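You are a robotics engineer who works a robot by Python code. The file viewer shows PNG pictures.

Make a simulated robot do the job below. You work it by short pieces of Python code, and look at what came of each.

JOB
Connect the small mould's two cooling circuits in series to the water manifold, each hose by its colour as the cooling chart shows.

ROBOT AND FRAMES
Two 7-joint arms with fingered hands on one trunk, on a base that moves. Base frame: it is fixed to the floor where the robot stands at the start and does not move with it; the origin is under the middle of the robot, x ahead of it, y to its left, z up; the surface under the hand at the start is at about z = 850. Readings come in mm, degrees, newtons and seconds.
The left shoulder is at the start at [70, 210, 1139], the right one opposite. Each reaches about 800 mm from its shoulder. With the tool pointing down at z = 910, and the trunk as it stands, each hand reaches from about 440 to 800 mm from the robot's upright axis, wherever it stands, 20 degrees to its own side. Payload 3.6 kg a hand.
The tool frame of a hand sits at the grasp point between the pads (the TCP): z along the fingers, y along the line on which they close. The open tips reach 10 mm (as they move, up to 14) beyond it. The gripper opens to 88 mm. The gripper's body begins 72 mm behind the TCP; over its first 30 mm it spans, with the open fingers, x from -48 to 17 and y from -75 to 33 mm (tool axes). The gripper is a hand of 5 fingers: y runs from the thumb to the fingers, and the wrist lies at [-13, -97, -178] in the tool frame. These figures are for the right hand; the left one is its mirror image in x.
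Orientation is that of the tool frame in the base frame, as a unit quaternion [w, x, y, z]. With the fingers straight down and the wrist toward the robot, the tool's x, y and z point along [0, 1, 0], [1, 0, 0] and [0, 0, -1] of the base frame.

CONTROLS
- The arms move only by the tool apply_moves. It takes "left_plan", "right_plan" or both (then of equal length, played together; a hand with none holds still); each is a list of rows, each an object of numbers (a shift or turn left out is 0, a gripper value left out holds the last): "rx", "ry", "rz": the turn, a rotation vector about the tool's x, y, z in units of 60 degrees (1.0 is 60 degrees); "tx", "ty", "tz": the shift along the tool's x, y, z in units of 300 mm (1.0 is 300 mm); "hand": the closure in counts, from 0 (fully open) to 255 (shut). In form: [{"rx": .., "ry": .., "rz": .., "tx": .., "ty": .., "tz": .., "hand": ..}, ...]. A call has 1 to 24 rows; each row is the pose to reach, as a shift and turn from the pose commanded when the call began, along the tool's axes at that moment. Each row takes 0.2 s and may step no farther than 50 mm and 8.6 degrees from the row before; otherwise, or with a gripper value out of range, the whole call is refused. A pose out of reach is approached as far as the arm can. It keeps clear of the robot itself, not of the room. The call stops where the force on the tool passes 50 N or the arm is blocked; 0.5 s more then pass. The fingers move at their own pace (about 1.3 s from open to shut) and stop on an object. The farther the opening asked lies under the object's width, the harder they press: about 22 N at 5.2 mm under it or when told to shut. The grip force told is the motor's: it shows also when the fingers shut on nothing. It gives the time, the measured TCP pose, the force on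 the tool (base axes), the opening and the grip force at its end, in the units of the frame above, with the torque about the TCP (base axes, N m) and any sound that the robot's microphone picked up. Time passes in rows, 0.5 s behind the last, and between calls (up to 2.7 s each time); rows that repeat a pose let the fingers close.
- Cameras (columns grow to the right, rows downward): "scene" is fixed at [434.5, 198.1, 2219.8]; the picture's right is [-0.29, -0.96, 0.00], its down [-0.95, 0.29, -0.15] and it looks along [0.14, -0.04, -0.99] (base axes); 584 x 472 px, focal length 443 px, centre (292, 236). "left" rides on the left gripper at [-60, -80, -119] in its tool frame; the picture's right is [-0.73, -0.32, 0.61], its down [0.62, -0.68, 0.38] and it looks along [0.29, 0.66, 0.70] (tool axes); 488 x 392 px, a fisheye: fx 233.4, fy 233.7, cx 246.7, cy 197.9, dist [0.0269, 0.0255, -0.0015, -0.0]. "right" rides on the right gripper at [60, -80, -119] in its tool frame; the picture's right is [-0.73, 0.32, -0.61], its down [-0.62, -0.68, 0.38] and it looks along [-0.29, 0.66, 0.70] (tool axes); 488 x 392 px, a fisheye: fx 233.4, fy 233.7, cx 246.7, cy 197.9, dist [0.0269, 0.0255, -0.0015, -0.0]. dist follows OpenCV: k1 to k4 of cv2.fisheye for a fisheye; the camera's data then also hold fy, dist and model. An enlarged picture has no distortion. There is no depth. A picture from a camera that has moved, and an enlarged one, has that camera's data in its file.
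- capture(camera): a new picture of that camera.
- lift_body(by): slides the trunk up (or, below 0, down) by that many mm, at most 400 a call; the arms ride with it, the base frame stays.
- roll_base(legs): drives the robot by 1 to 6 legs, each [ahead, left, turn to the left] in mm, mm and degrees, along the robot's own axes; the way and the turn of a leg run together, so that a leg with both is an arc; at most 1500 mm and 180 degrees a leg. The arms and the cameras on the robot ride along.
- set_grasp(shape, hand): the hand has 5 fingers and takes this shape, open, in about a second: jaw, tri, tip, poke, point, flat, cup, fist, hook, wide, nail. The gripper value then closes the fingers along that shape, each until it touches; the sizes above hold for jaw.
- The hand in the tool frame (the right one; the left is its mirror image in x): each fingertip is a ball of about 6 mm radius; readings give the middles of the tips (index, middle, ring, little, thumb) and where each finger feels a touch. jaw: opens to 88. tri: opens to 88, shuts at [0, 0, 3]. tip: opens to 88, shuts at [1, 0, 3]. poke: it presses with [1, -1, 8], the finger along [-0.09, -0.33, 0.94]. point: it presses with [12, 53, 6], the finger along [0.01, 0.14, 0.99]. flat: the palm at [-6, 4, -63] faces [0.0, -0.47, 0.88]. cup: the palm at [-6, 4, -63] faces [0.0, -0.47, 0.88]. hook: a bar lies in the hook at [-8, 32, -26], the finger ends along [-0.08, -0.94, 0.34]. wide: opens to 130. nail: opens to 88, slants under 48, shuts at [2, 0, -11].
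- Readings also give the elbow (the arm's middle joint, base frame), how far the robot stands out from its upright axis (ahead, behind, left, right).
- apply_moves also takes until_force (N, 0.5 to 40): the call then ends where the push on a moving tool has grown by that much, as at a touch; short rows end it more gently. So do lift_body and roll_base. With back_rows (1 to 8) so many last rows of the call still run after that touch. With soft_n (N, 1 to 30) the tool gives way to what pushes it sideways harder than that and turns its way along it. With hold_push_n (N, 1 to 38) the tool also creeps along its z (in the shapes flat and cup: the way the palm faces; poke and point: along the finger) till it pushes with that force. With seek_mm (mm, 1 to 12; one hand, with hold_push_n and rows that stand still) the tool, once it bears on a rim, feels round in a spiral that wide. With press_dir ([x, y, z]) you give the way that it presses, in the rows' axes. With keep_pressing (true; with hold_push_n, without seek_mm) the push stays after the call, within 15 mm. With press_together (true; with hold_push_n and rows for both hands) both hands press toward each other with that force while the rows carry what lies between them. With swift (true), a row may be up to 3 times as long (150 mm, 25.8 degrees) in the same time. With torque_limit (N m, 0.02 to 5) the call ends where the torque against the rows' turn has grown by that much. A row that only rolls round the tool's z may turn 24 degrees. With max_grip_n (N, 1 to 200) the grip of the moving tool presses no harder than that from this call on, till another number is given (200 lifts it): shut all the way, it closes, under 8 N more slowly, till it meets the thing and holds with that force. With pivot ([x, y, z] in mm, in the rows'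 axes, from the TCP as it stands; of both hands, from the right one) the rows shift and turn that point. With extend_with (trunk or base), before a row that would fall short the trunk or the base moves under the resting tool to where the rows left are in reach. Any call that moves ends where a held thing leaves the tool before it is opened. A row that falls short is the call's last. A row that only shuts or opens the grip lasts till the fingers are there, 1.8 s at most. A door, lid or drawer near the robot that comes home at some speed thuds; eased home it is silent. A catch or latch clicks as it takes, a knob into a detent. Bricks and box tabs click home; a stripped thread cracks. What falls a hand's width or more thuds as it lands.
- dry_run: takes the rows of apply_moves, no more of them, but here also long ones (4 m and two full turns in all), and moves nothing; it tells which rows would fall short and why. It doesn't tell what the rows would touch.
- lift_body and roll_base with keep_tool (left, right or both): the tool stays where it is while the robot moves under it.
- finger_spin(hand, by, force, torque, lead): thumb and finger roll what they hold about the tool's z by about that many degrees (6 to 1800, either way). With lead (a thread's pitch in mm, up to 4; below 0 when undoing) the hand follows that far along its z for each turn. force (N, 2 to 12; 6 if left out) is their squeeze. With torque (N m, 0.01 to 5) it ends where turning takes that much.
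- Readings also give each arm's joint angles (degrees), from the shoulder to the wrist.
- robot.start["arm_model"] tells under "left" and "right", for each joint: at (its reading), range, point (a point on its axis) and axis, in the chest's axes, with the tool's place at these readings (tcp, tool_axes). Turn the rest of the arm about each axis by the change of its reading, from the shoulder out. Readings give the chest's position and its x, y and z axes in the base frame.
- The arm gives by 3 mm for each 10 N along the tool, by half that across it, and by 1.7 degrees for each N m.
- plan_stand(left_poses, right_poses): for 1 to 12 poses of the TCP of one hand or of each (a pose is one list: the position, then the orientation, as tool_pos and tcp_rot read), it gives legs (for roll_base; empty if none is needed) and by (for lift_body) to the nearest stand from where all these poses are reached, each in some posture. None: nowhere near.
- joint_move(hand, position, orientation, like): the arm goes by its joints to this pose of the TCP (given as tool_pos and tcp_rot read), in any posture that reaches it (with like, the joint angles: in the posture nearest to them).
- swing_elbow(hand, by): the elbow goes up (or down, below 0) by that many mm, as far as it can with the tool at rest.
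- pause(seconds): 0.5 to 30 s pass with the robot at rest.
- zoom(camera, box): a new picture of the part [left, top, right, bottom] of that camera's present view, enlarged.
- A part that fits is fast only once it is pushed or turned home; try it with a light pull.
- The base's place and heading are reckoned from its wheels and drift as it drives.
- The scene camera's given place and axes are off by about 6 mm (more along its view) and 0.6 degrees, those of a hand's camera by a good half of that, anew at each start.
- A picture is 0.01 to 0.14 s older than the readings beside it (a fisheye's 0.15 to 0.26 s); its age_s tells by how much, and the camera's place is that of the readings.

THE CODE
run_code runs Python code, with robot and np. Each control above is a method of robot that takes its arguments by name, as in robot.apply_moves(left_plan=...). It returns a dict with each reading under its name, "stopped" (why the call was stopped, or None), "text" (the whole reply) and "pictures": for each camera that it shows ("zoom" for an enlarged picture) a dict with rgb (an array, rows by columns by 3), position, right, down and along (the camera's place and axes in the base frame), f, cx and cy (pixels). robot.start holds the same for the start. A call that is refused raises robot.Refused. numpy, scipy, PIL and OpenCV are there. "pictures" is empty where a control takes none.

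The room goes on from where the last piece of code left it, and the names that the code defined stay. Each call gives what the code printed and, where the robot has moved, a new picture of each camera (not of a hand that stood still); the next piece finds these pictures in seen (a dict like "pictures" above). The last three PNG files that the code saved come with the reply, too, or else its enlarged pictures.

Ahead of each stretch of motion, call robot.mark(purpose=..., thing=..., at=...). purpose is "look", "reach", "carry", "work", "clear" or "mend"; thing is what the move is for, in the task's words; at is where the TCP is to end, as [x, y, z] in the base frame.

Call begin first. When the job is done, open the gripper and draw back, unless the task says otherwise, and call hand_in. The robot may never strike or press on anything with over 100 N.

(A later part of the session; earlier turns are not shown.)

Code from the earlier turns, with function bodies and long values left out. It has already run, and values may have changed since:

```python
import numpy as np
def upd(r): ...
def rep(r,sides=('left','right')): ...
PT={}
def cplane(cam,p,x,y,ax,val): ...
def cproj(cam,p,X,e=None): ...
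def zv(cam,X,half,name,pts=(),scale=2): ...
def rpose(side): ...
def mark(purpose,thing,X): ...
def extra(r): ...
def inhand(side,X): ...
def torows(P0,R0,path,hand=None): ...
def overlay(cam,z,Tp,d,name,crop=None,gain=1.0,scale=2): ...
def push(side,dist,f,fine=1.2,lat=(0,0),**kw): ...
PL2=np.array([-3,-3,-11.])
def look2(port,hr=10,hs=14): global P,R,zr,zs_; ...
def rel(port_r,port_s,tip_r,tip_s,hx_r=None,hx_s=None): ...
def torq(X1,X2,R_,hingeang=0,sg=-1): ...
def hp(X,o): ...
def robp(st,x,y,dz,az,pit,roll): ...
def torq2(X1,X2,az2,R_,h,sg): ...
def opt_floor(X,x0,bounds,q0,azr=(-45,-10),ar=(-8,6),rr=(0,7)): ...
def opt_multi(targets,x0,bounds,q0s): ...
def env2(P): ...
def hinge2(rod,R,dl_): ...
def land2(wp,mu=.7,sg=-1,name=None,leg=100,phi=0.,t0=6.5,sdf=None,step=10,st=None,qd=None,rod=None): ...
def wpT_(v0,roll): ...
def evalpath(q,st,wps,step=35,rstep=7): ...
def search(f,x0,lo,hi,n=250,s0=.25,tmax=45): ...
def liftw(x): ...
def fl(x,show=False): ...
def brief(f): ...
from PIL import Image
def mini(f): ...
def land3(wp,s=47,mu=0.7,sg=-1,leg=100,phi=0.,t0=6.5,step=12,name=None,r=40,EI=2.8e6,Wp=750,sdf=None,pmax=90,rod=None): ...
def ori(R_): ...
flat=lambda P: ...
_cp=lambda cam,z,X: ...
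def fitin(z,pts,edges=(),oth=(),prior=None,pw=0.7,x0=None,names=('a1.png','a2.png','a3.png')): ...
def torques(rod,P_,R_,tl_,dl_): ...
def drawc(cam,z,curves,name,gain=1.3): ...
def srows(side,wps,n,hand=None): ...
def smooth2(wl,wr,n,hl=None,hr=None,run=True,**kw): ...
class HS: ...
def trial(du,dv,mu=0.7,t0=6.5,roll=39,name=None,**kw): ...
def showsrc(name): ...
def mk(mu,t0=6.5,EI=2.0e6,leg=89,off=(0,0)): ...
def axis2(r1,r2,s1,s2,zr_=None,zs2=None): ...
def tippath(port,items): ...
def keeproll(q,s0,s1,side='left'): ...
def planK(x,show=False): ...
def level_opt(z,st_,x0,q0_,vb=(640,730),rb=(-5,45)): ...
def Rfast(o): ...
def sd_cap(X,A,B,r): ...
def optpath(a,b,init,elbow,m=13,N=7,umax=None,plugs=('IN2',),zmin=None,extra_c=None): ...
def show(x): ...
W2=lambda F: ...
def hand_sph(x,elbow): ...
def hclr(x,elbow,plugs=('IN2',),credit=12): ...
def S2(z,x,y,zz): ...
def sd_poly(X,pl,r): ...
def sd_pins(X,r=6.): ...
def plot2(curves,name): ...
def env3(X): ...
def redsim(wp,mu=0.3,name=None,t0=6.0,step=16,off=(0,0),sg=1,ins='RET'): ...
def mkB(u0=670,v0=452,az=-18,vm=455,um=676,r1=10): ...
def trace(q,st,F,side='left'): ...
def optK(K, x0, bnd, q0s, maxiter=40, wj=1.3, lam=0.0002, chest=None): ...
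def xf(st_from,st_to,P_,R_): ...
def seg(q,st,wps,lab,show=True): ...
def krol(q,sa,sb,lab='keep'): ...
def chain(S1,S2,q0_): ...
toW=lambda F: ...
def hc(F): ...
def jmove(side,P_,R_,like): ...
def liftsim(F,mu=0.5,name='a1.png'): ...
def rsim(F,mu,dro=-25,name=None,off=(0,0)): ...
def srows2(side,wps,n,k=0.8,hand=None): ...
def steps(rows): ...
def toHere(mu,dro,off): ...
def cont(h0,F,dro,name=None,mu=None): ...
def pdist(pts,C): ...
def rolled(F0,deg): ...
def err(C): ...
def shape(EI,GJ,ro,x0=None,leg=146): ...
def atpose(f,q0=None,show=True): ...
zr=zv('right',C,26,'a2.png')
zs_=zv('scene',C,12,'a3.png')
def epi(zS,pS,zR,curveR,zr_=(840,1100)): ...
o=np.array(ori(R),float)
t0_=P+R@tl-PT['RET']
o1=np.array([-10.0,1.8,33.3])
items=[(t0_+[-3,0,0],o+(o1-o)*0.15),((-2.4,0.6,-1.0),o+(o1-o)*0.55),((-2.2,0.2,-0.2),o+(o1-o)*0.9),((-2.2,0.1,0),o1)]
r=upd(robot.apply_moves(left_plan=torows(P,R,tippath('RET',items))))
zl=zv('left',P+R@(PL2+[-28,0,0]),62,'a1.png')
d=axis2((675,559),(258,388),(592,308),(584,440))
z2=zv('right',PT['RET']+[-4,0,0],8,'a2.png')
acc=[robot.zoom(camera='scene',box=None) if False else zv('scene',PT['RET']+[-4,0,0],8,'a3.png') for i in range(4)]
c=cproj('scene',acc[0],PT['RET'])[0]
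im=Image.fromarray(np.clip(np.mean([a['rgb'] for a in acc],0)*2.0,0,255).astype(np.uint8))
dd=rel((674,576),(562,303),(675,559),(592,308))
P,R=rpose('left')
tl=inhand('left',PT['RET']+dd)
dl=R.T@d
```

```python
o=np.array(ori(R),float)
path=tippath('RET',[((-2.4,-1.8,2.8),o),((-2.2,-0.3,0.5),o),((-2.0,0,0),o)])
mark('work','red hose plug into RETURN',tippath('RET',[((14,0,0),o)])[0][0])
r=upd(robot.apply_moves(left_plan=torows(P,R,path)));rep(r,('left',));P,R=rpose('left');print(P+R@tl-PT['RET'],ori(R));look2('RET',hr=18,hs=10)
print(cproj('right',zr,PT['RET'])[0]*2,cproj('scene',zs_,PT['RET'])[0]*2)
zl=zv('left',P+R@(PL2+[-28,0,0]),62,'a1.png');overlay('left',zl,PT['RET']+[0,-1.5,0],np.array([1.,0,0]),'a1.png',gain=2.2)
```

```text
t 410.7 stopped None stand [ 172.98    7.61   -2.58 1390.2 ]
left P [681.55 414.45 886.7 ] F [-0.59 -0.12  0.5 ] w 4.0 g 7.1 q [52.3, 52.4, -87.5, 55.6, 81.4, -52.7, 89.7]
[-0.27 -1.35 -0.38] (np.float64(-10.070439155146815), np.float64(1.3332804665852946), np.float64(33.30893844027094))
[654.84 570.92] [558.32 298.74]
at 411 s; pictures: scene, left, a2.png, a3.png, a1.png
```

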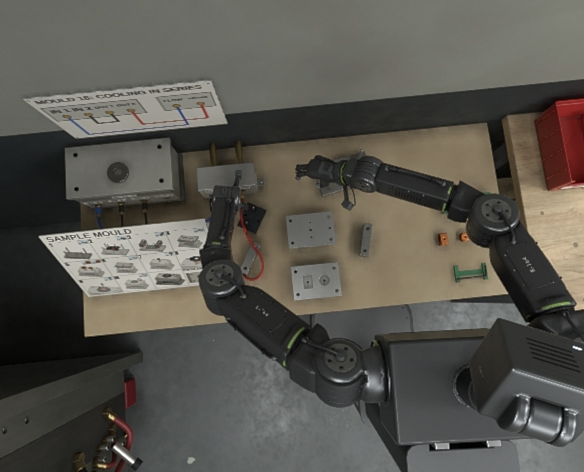

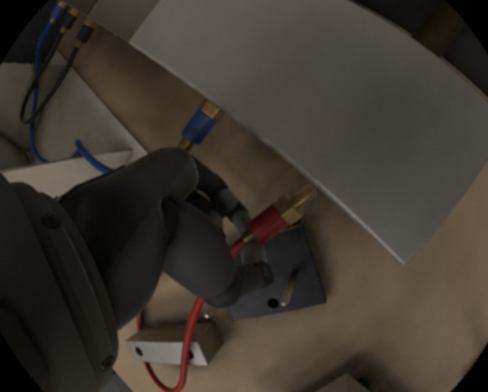

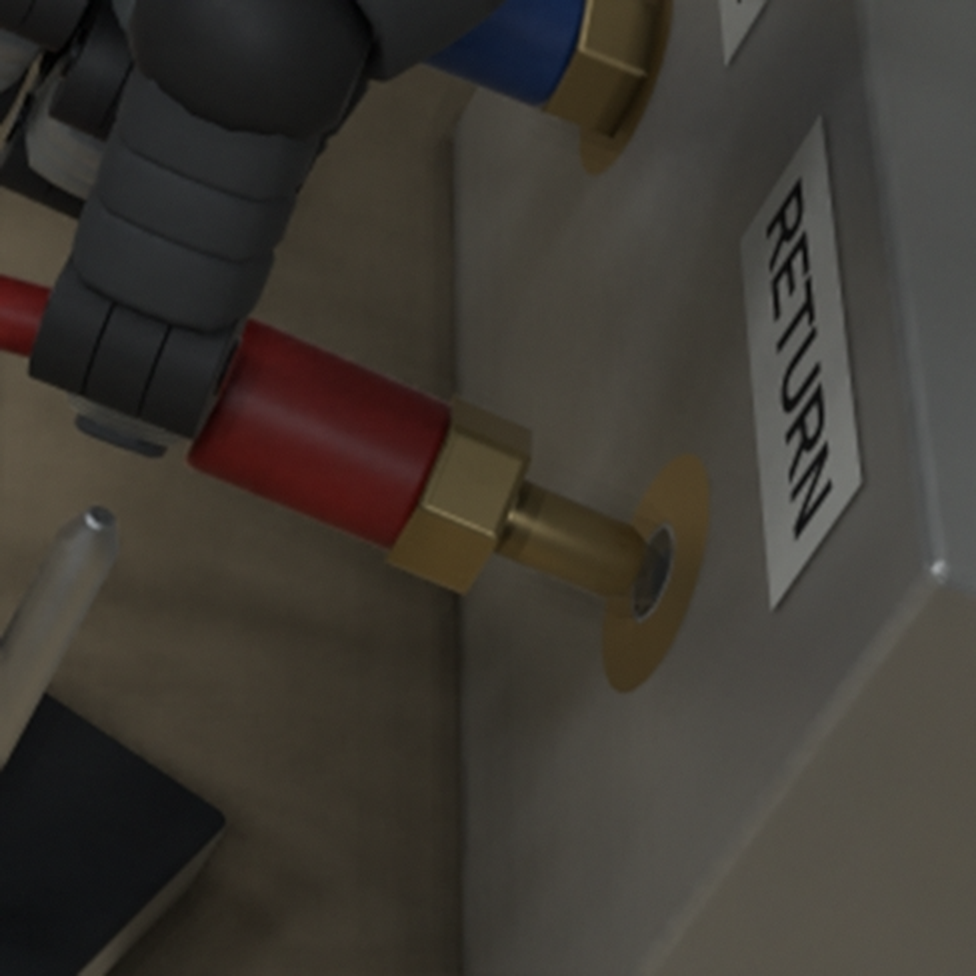

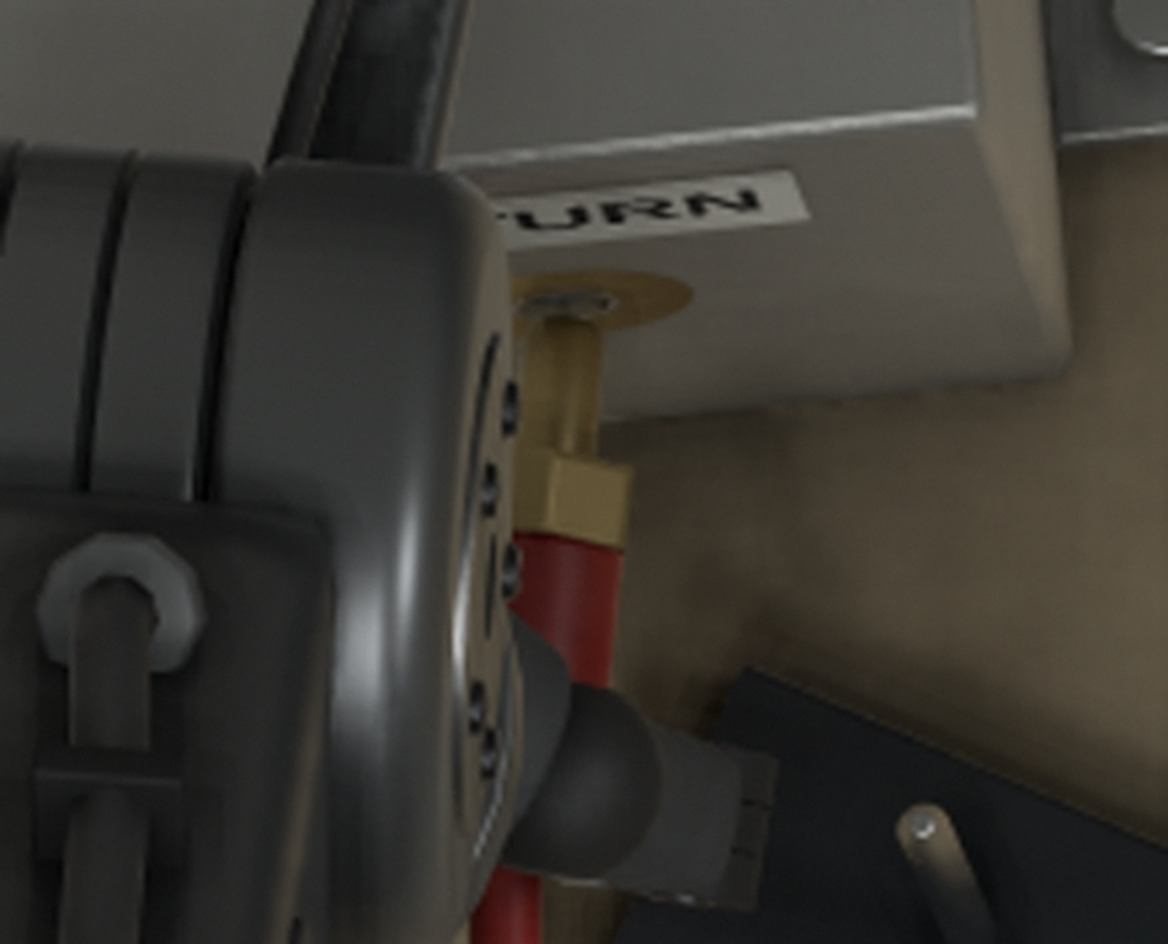

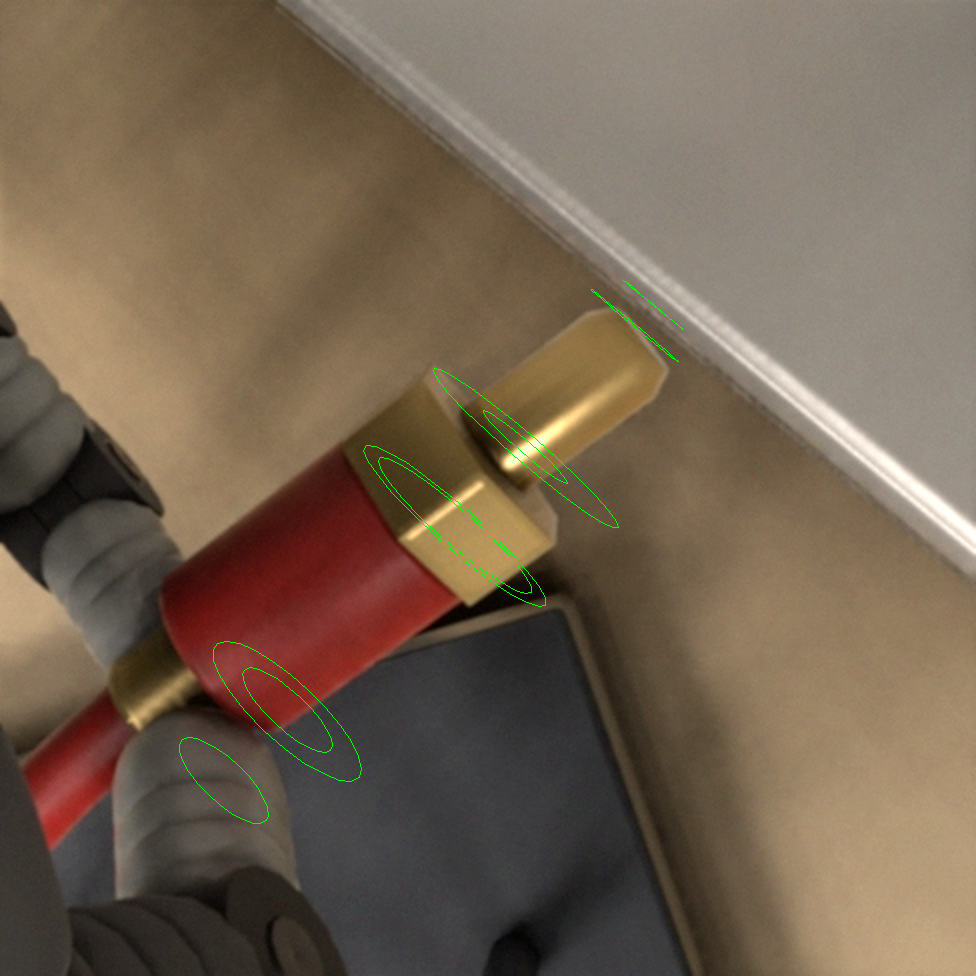

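```python
dd=rel((656,573),(565,303),(634,567),(567,323))
tl=inhand('left',PT['RET']+dd);o=np.array(ori(R),float);o1=o+[9,0,0]
items=[((-0.8,0,0),o),((0.7,0,0),o),((2.2,0,0),o),((3.3,0,0),o+(o1-o)*0.1),((4.0,0,0),o+(o1-o)*0.35),((4.5,0,0),o+(o1-o)*0.65),((5.2,0,0),o+(o1-o)*0.9),((6.2,0,0),o1),((7.2,0,0),o1)]
r=upd(robot.apply_moves(left_plan=torows(P,R,tippath('RET',items)),until_force=4));rep(r,('left',));P,R=rpose('left');print(P+R@tl-PT['RET'],ori(R),extra(r));look2('RET',hr=18,hs=10)
zl=zv('left',P+R@(PL2+[-28,0,0]),62,'a1.png');overlay('left',zl,PT['RET']+[4,-2,0],np.array([1.,0,0]),'a1.png',gain=2.2)
```

```text
tip-port [-2.1   0.02 -0.11] [0.03 0.03]
t 412.9 stopped stopped in row 9 (left hand): the force on the tool changed by as much as was asked; the commanded pose now lies on the row's line, as far along as the tool got stand [ 172.51    7.42   -2.58 1390.2 ]
left P [687.46 409.29 886.2 ] F [-2.49  0.22 -0.7 ] w 3.5 g 6.6 q [52.1, 51.3, -86.8, 55.1, 80.2, -53.5, 96.6]
[ 3.73 -0.04 -0.43] (np.float64(-3.962907891890761), np.float64(1.5207907353423564), np.float64(33.09057645711968)) ['left_touch: [[-2.3, 3.5, -10.8], -, -, -, [-1.9, -7.3, -9.9]]', "left joints allow a turn about the tool's z of: [40.0, -30.0]", "stopped in row 9 (left hand): the force on the tool changed by as much as was asked; the commanded pose now lies on the row's line, as far along as the tool got"]
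at 413 s; pictures: scene, left, a2.png, a3.png, a1.png
```

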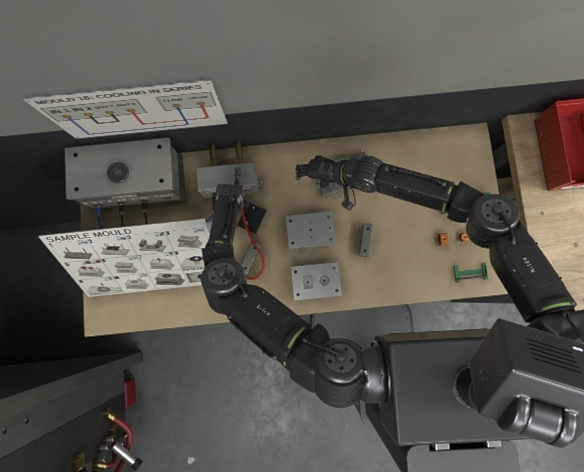

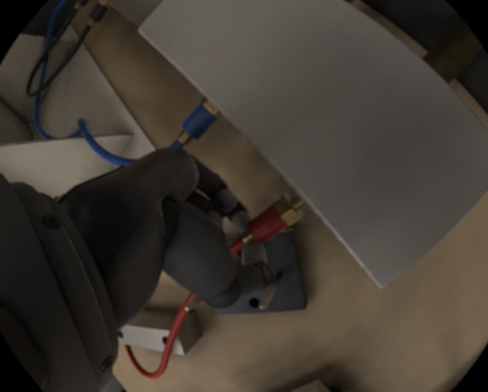

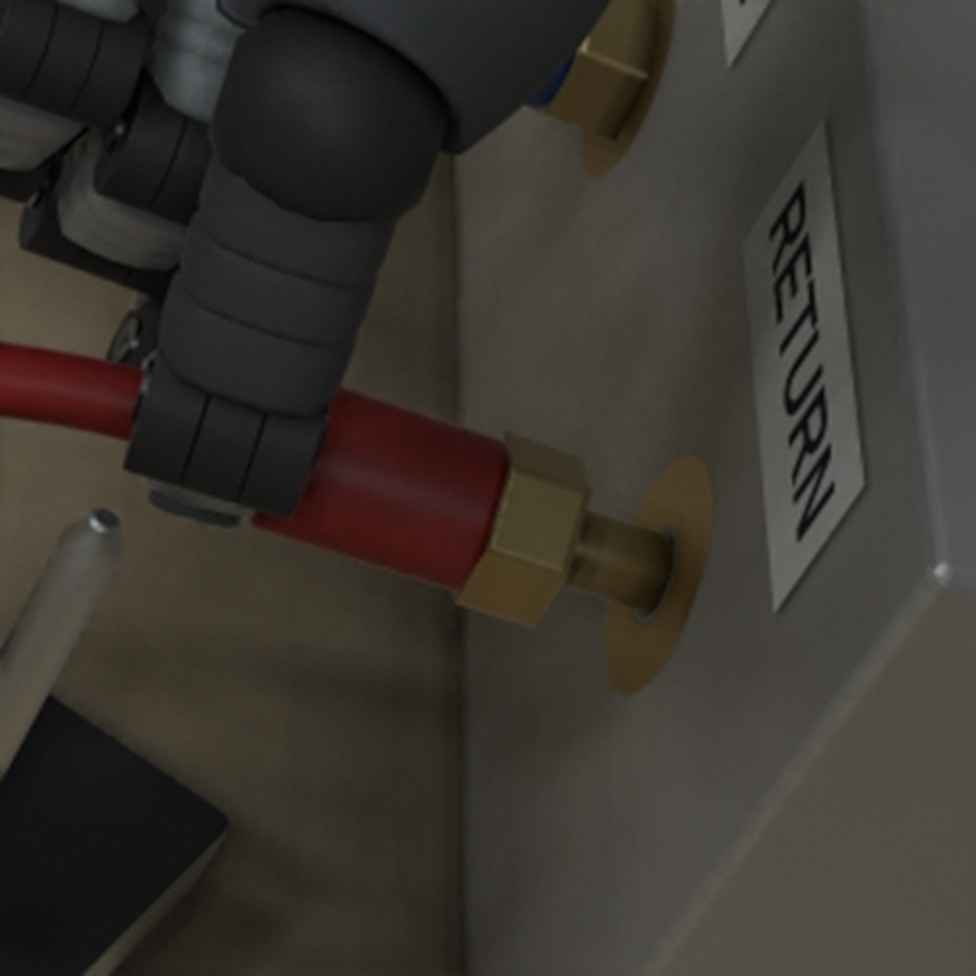

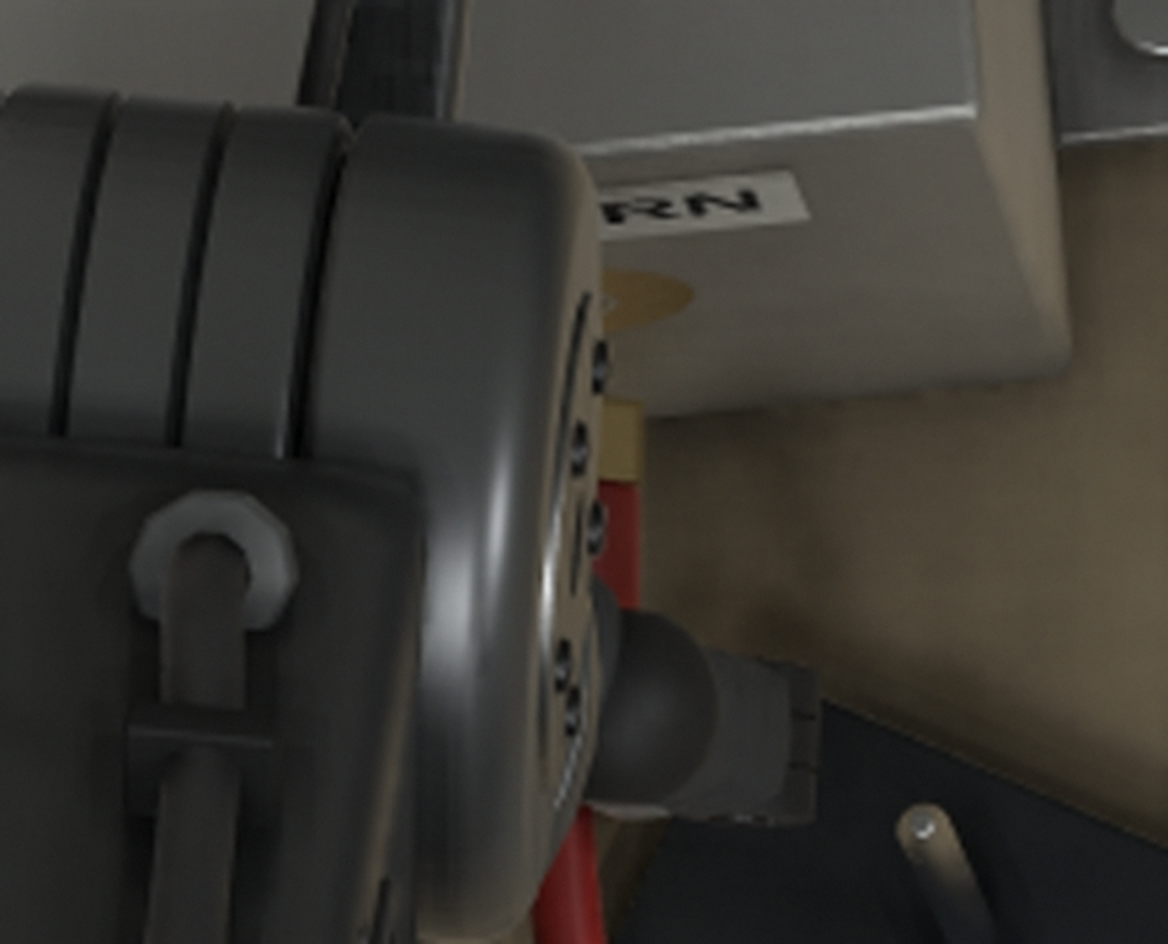

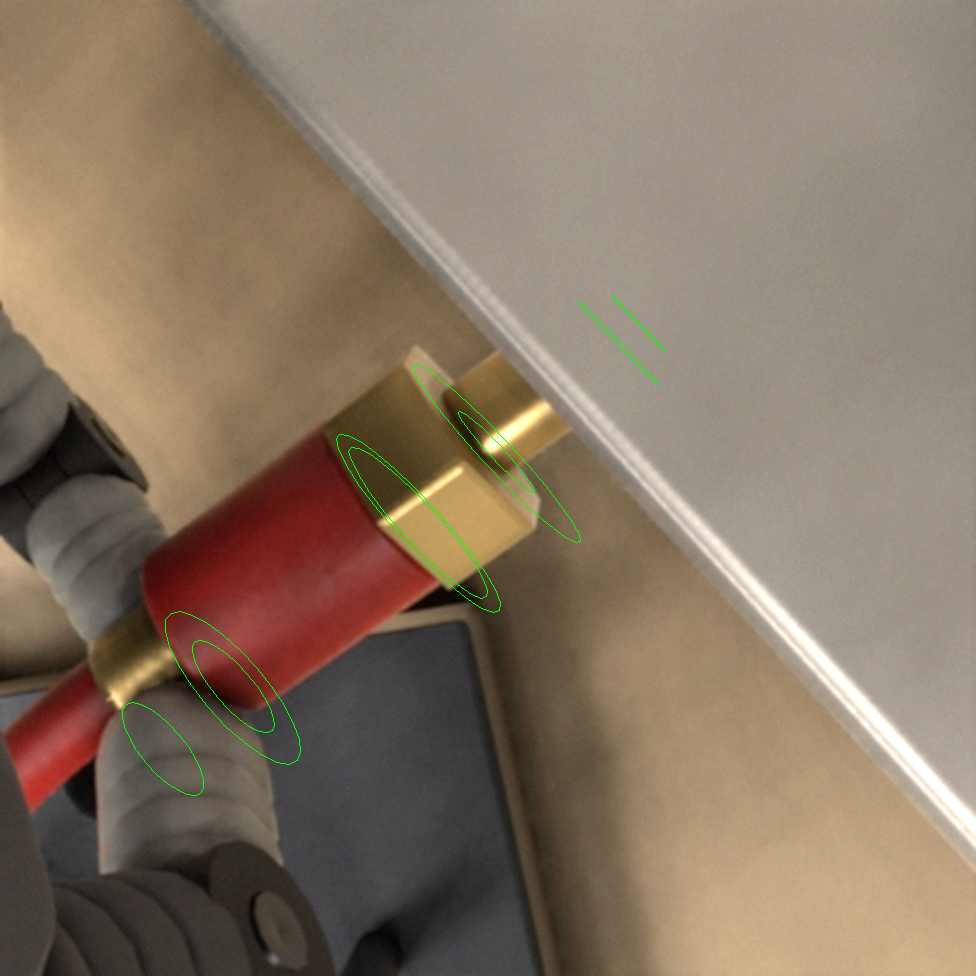

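```python
r=push('left',20.5,19,fine=0.9,lat=(-3.5,1.6));P,R=rpose('left');look2('RET',hr=18,hs=10)
zl=zv('left',P+R@(PL2+[-22,0,0]),62,'a1.png');overlay('left',zl,PT['RET']+[14,-1,0],np.array([1.,0,0]),'a1.png',gain=2.2)
```

```text
t 417.2 stopped stopped in row 19 (left hand): the force on the tool changed by as much as was asked; the commanded pose now lies on the row's line, as far along as the tool got stand [ 170.55    7.54   -2.61 1391.9 ]
left P [692.75 408.3  885.9 ] F [-9.74  0.84  1.7 ] w 4.2 g 7.1 q [52.4, 49.5, -86.1, 52.3, 80.3, -54.5, 95.8]
 tip [741.48 403.89 898.67] ['left_touch: [[-4.7, 4.7, -10.2], -, -, -, [-0.7, -7.0, -11.5]]', "stopped in row 19 (left hand): the force on the tool changed by as much as was asked; the commanded pose now lies on the row's line, as far along as the tool got"]
at 417 s; pictures: scene, left, a2.png, a3.png, a1.png
```

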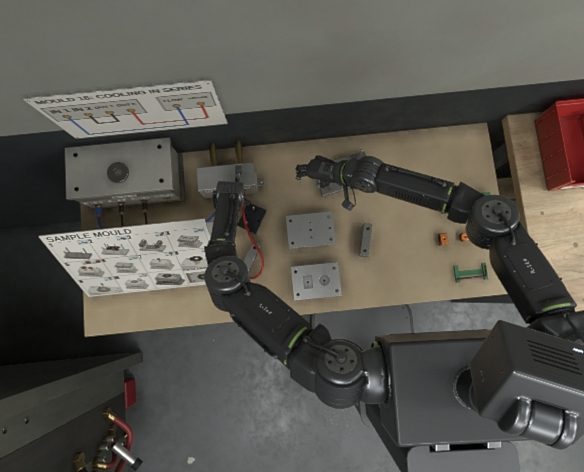

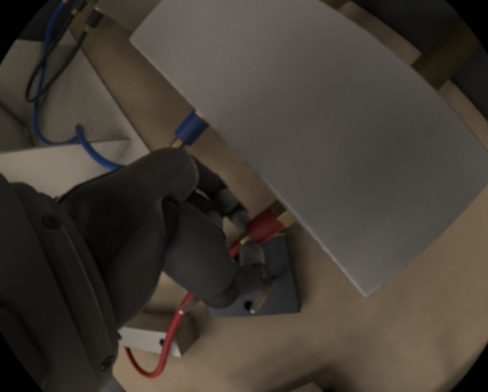

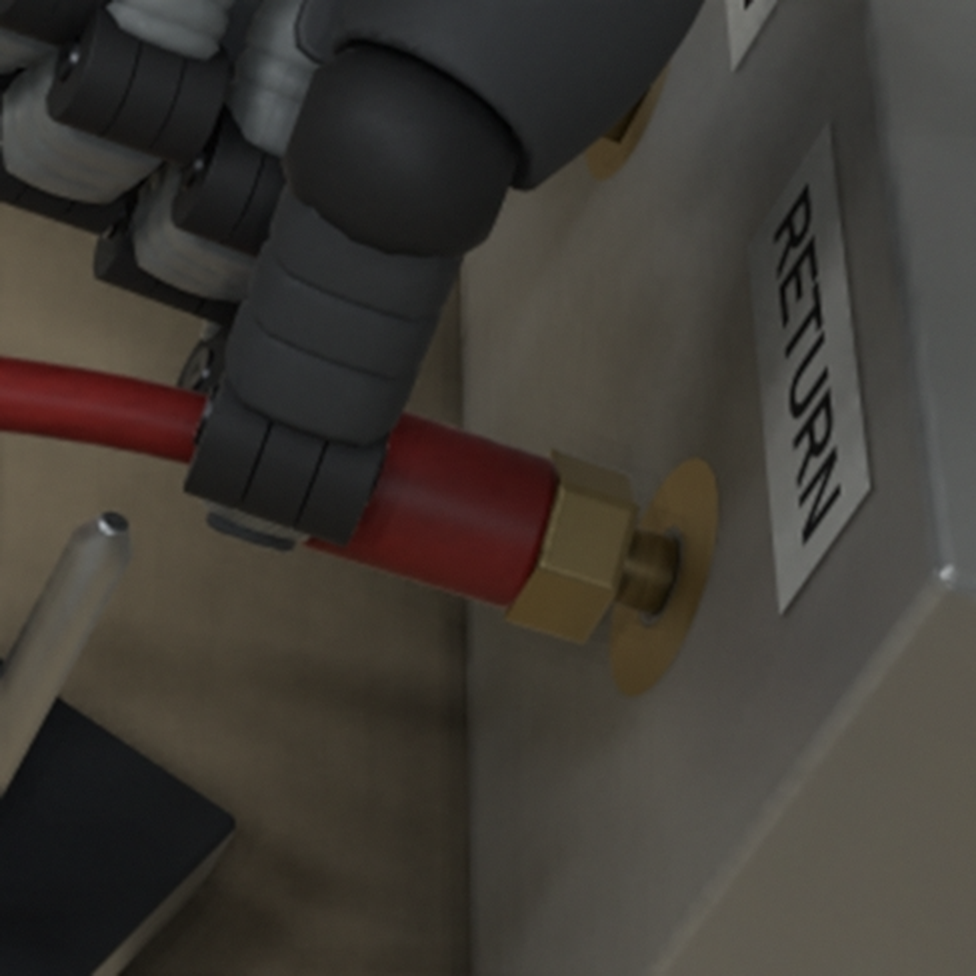

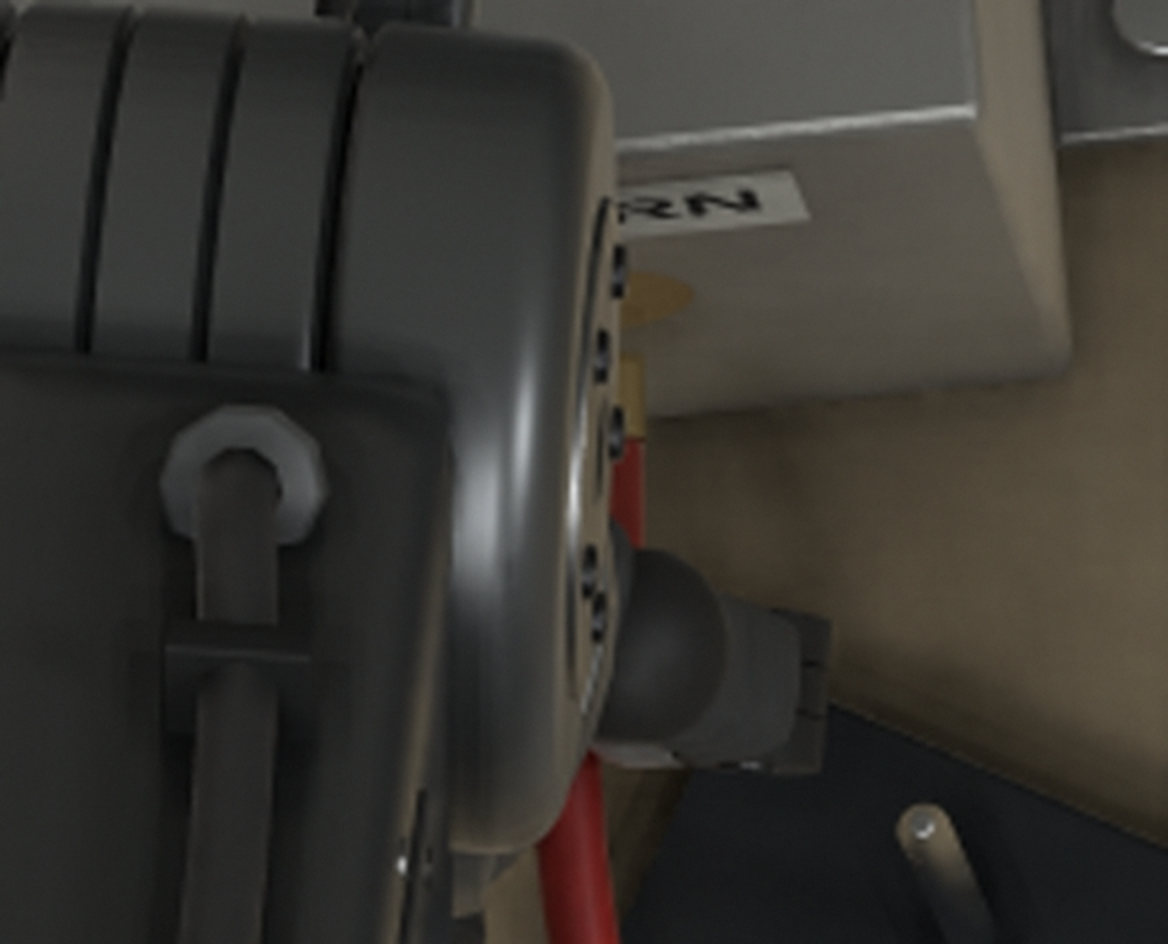

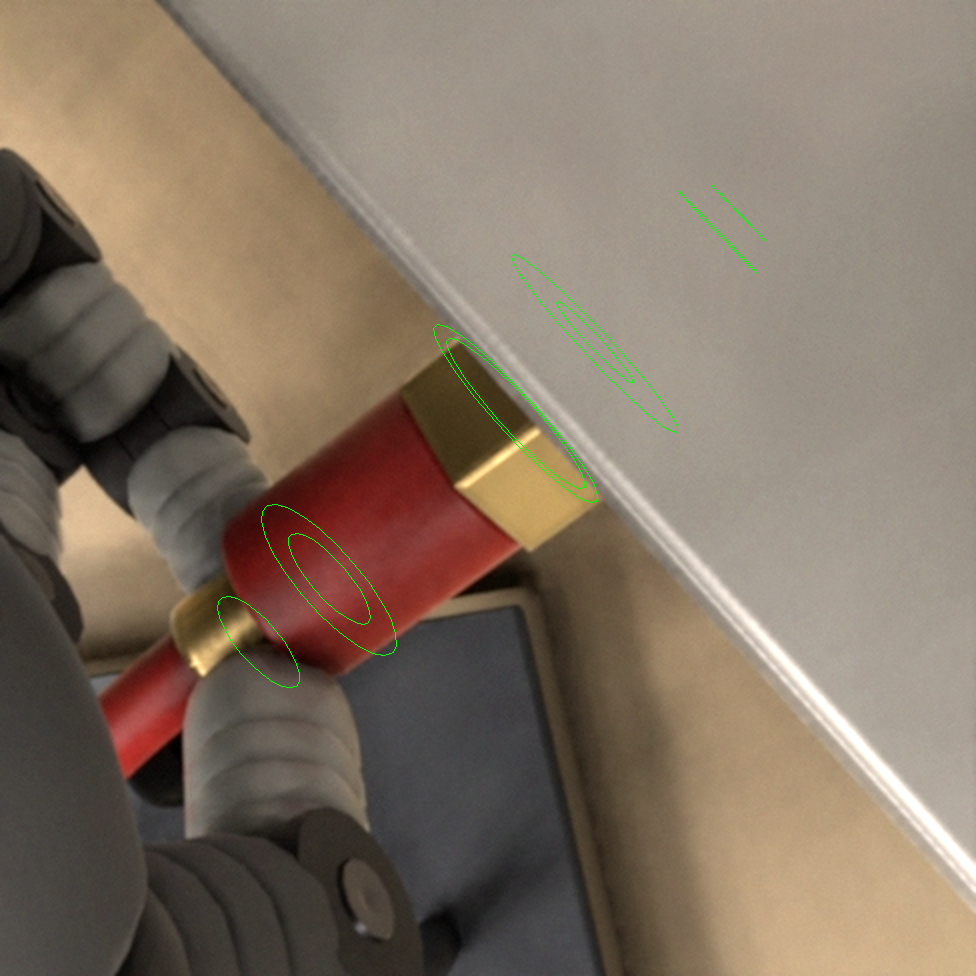

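```python
r=push('left',15.3,16,fine=0.9,lat=(-2.6,1.2));P,R=rpose('left');look2('RET',hr=18,hs=10)
zl=zv('left',P+R@(PL2+[-22,0,0]),62,'a1.png');overlay('left',zl,PT['RET']+[14,-1,0],np.array([1.,0,0]),'a1.png',gain=2.2)
```

```text
t 421.1 stopped None stand [ 169.75    8.5    -2.58 1390.9 ]
left P [705.75 405.96 888.7 ] F [-16.37   0.35  -0.3 ] w 4.7 g 6.9 q [53.0, 46.4, -85.0, 47.2, 81.0, -55.2, 92.8]
 tip [754.38 401.28 901.83] ['left_touch: [[-3.5, 4.8, -10.3], -, -, -, [2.1, -10.0, -12.5]]', 'heard: snap']
at 421 s; pictures: scene, left, a2.png, a3.png, a1.png
```

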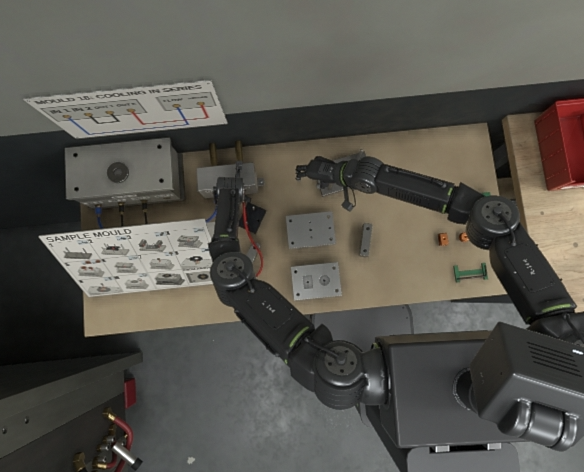

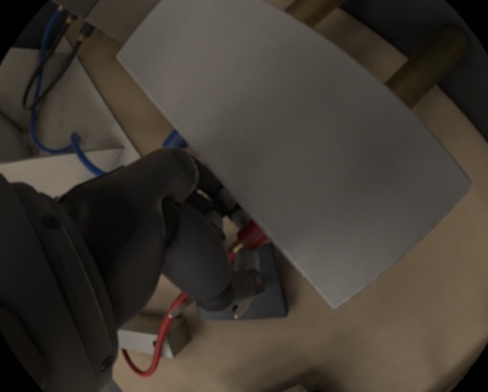

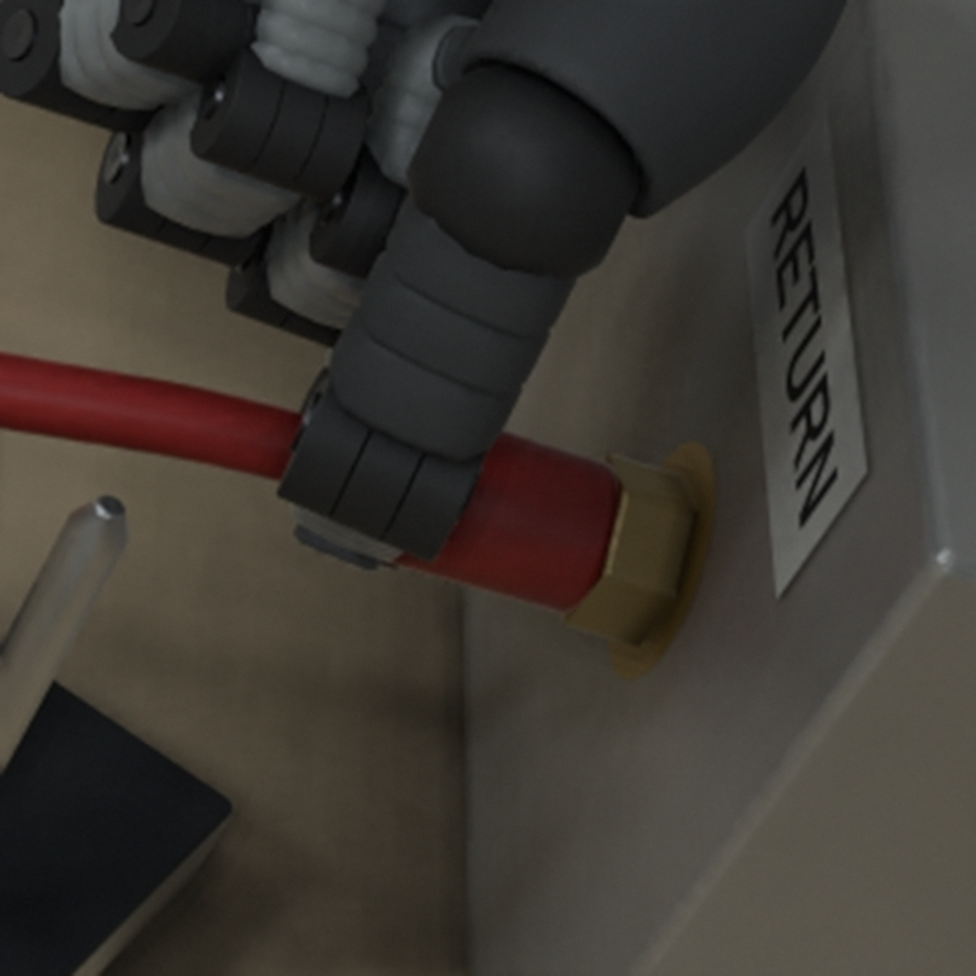

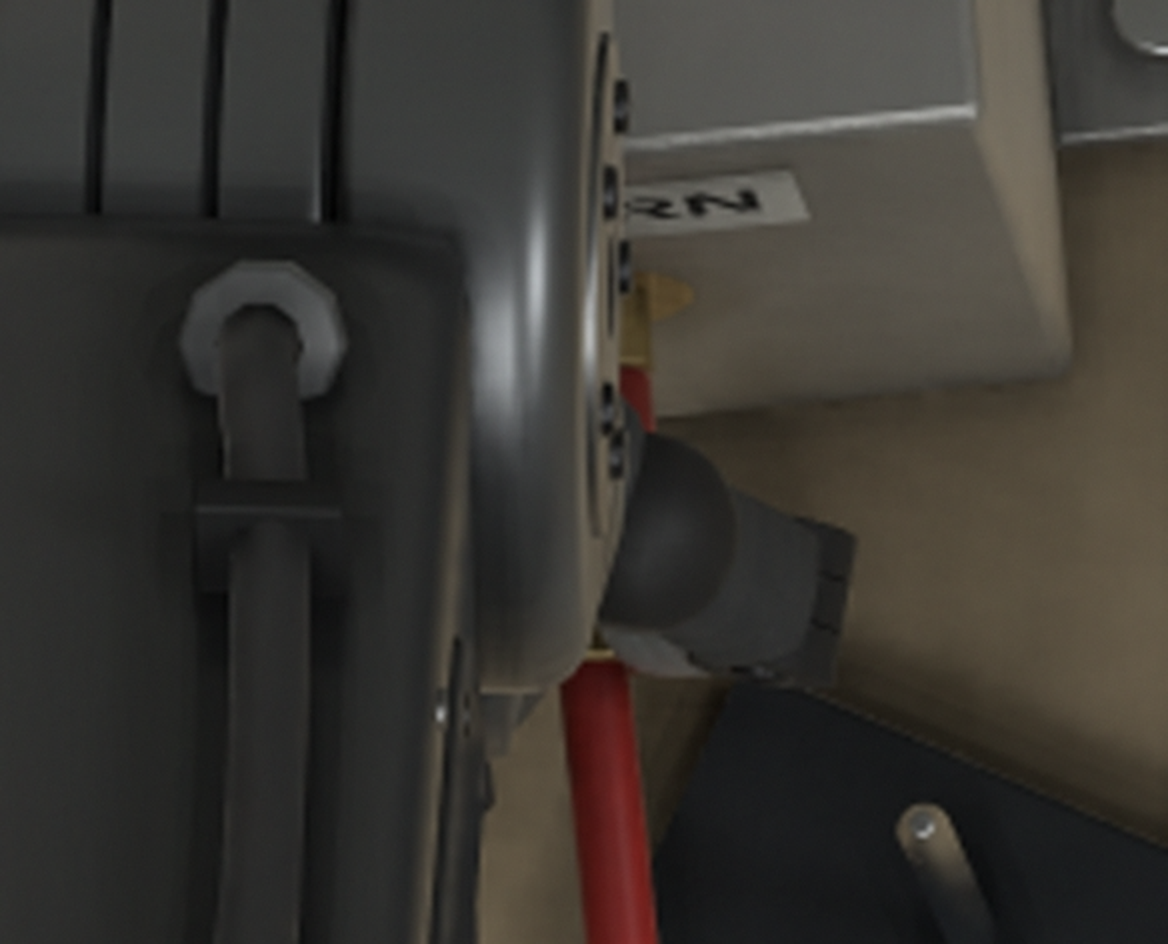

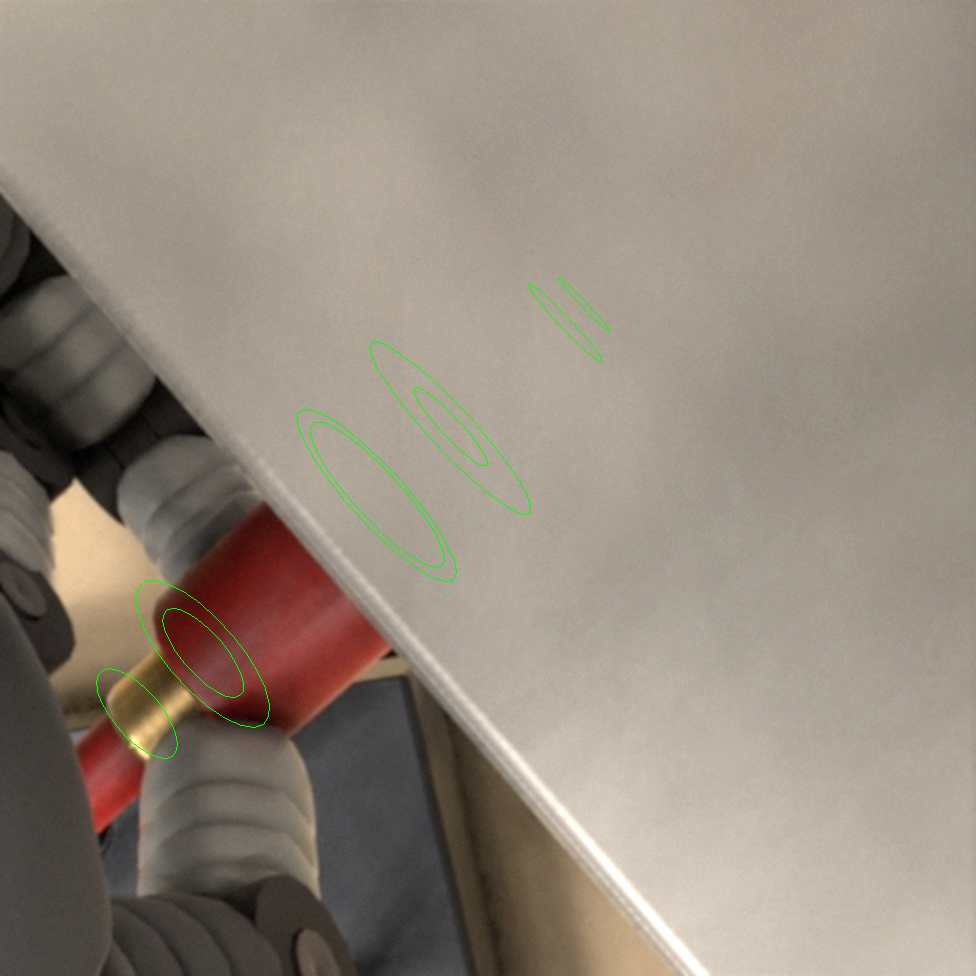

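```python
r=push('left',-14,22,fine=2.3);P,R=rpose('left');look2('RET',hr=18,hs=10)
zsw=zv('scene',np.array([590,420,870.]),45,'a1.png')
```

```text
t 423.2 stopped None stand [ 172.23    7.26   -2.58 1389.8 ]
left P [696.93 403.62 888.5 ] F [-1.92 -0.58  0.1 ] w 3.3 g 3.3 q [52.4, 49.6, -85.3, 53.1, 79.5, -54.8, 96.1]
 tip [745.58 398.98 901.54] ['left_touch: [[-4.9, 6.0, -10.0], -, -, -, [-3.4, -5.6, -11.2]]']
at 423 s; pictures: scene, left, a2.png, a3.png, a1.png
```

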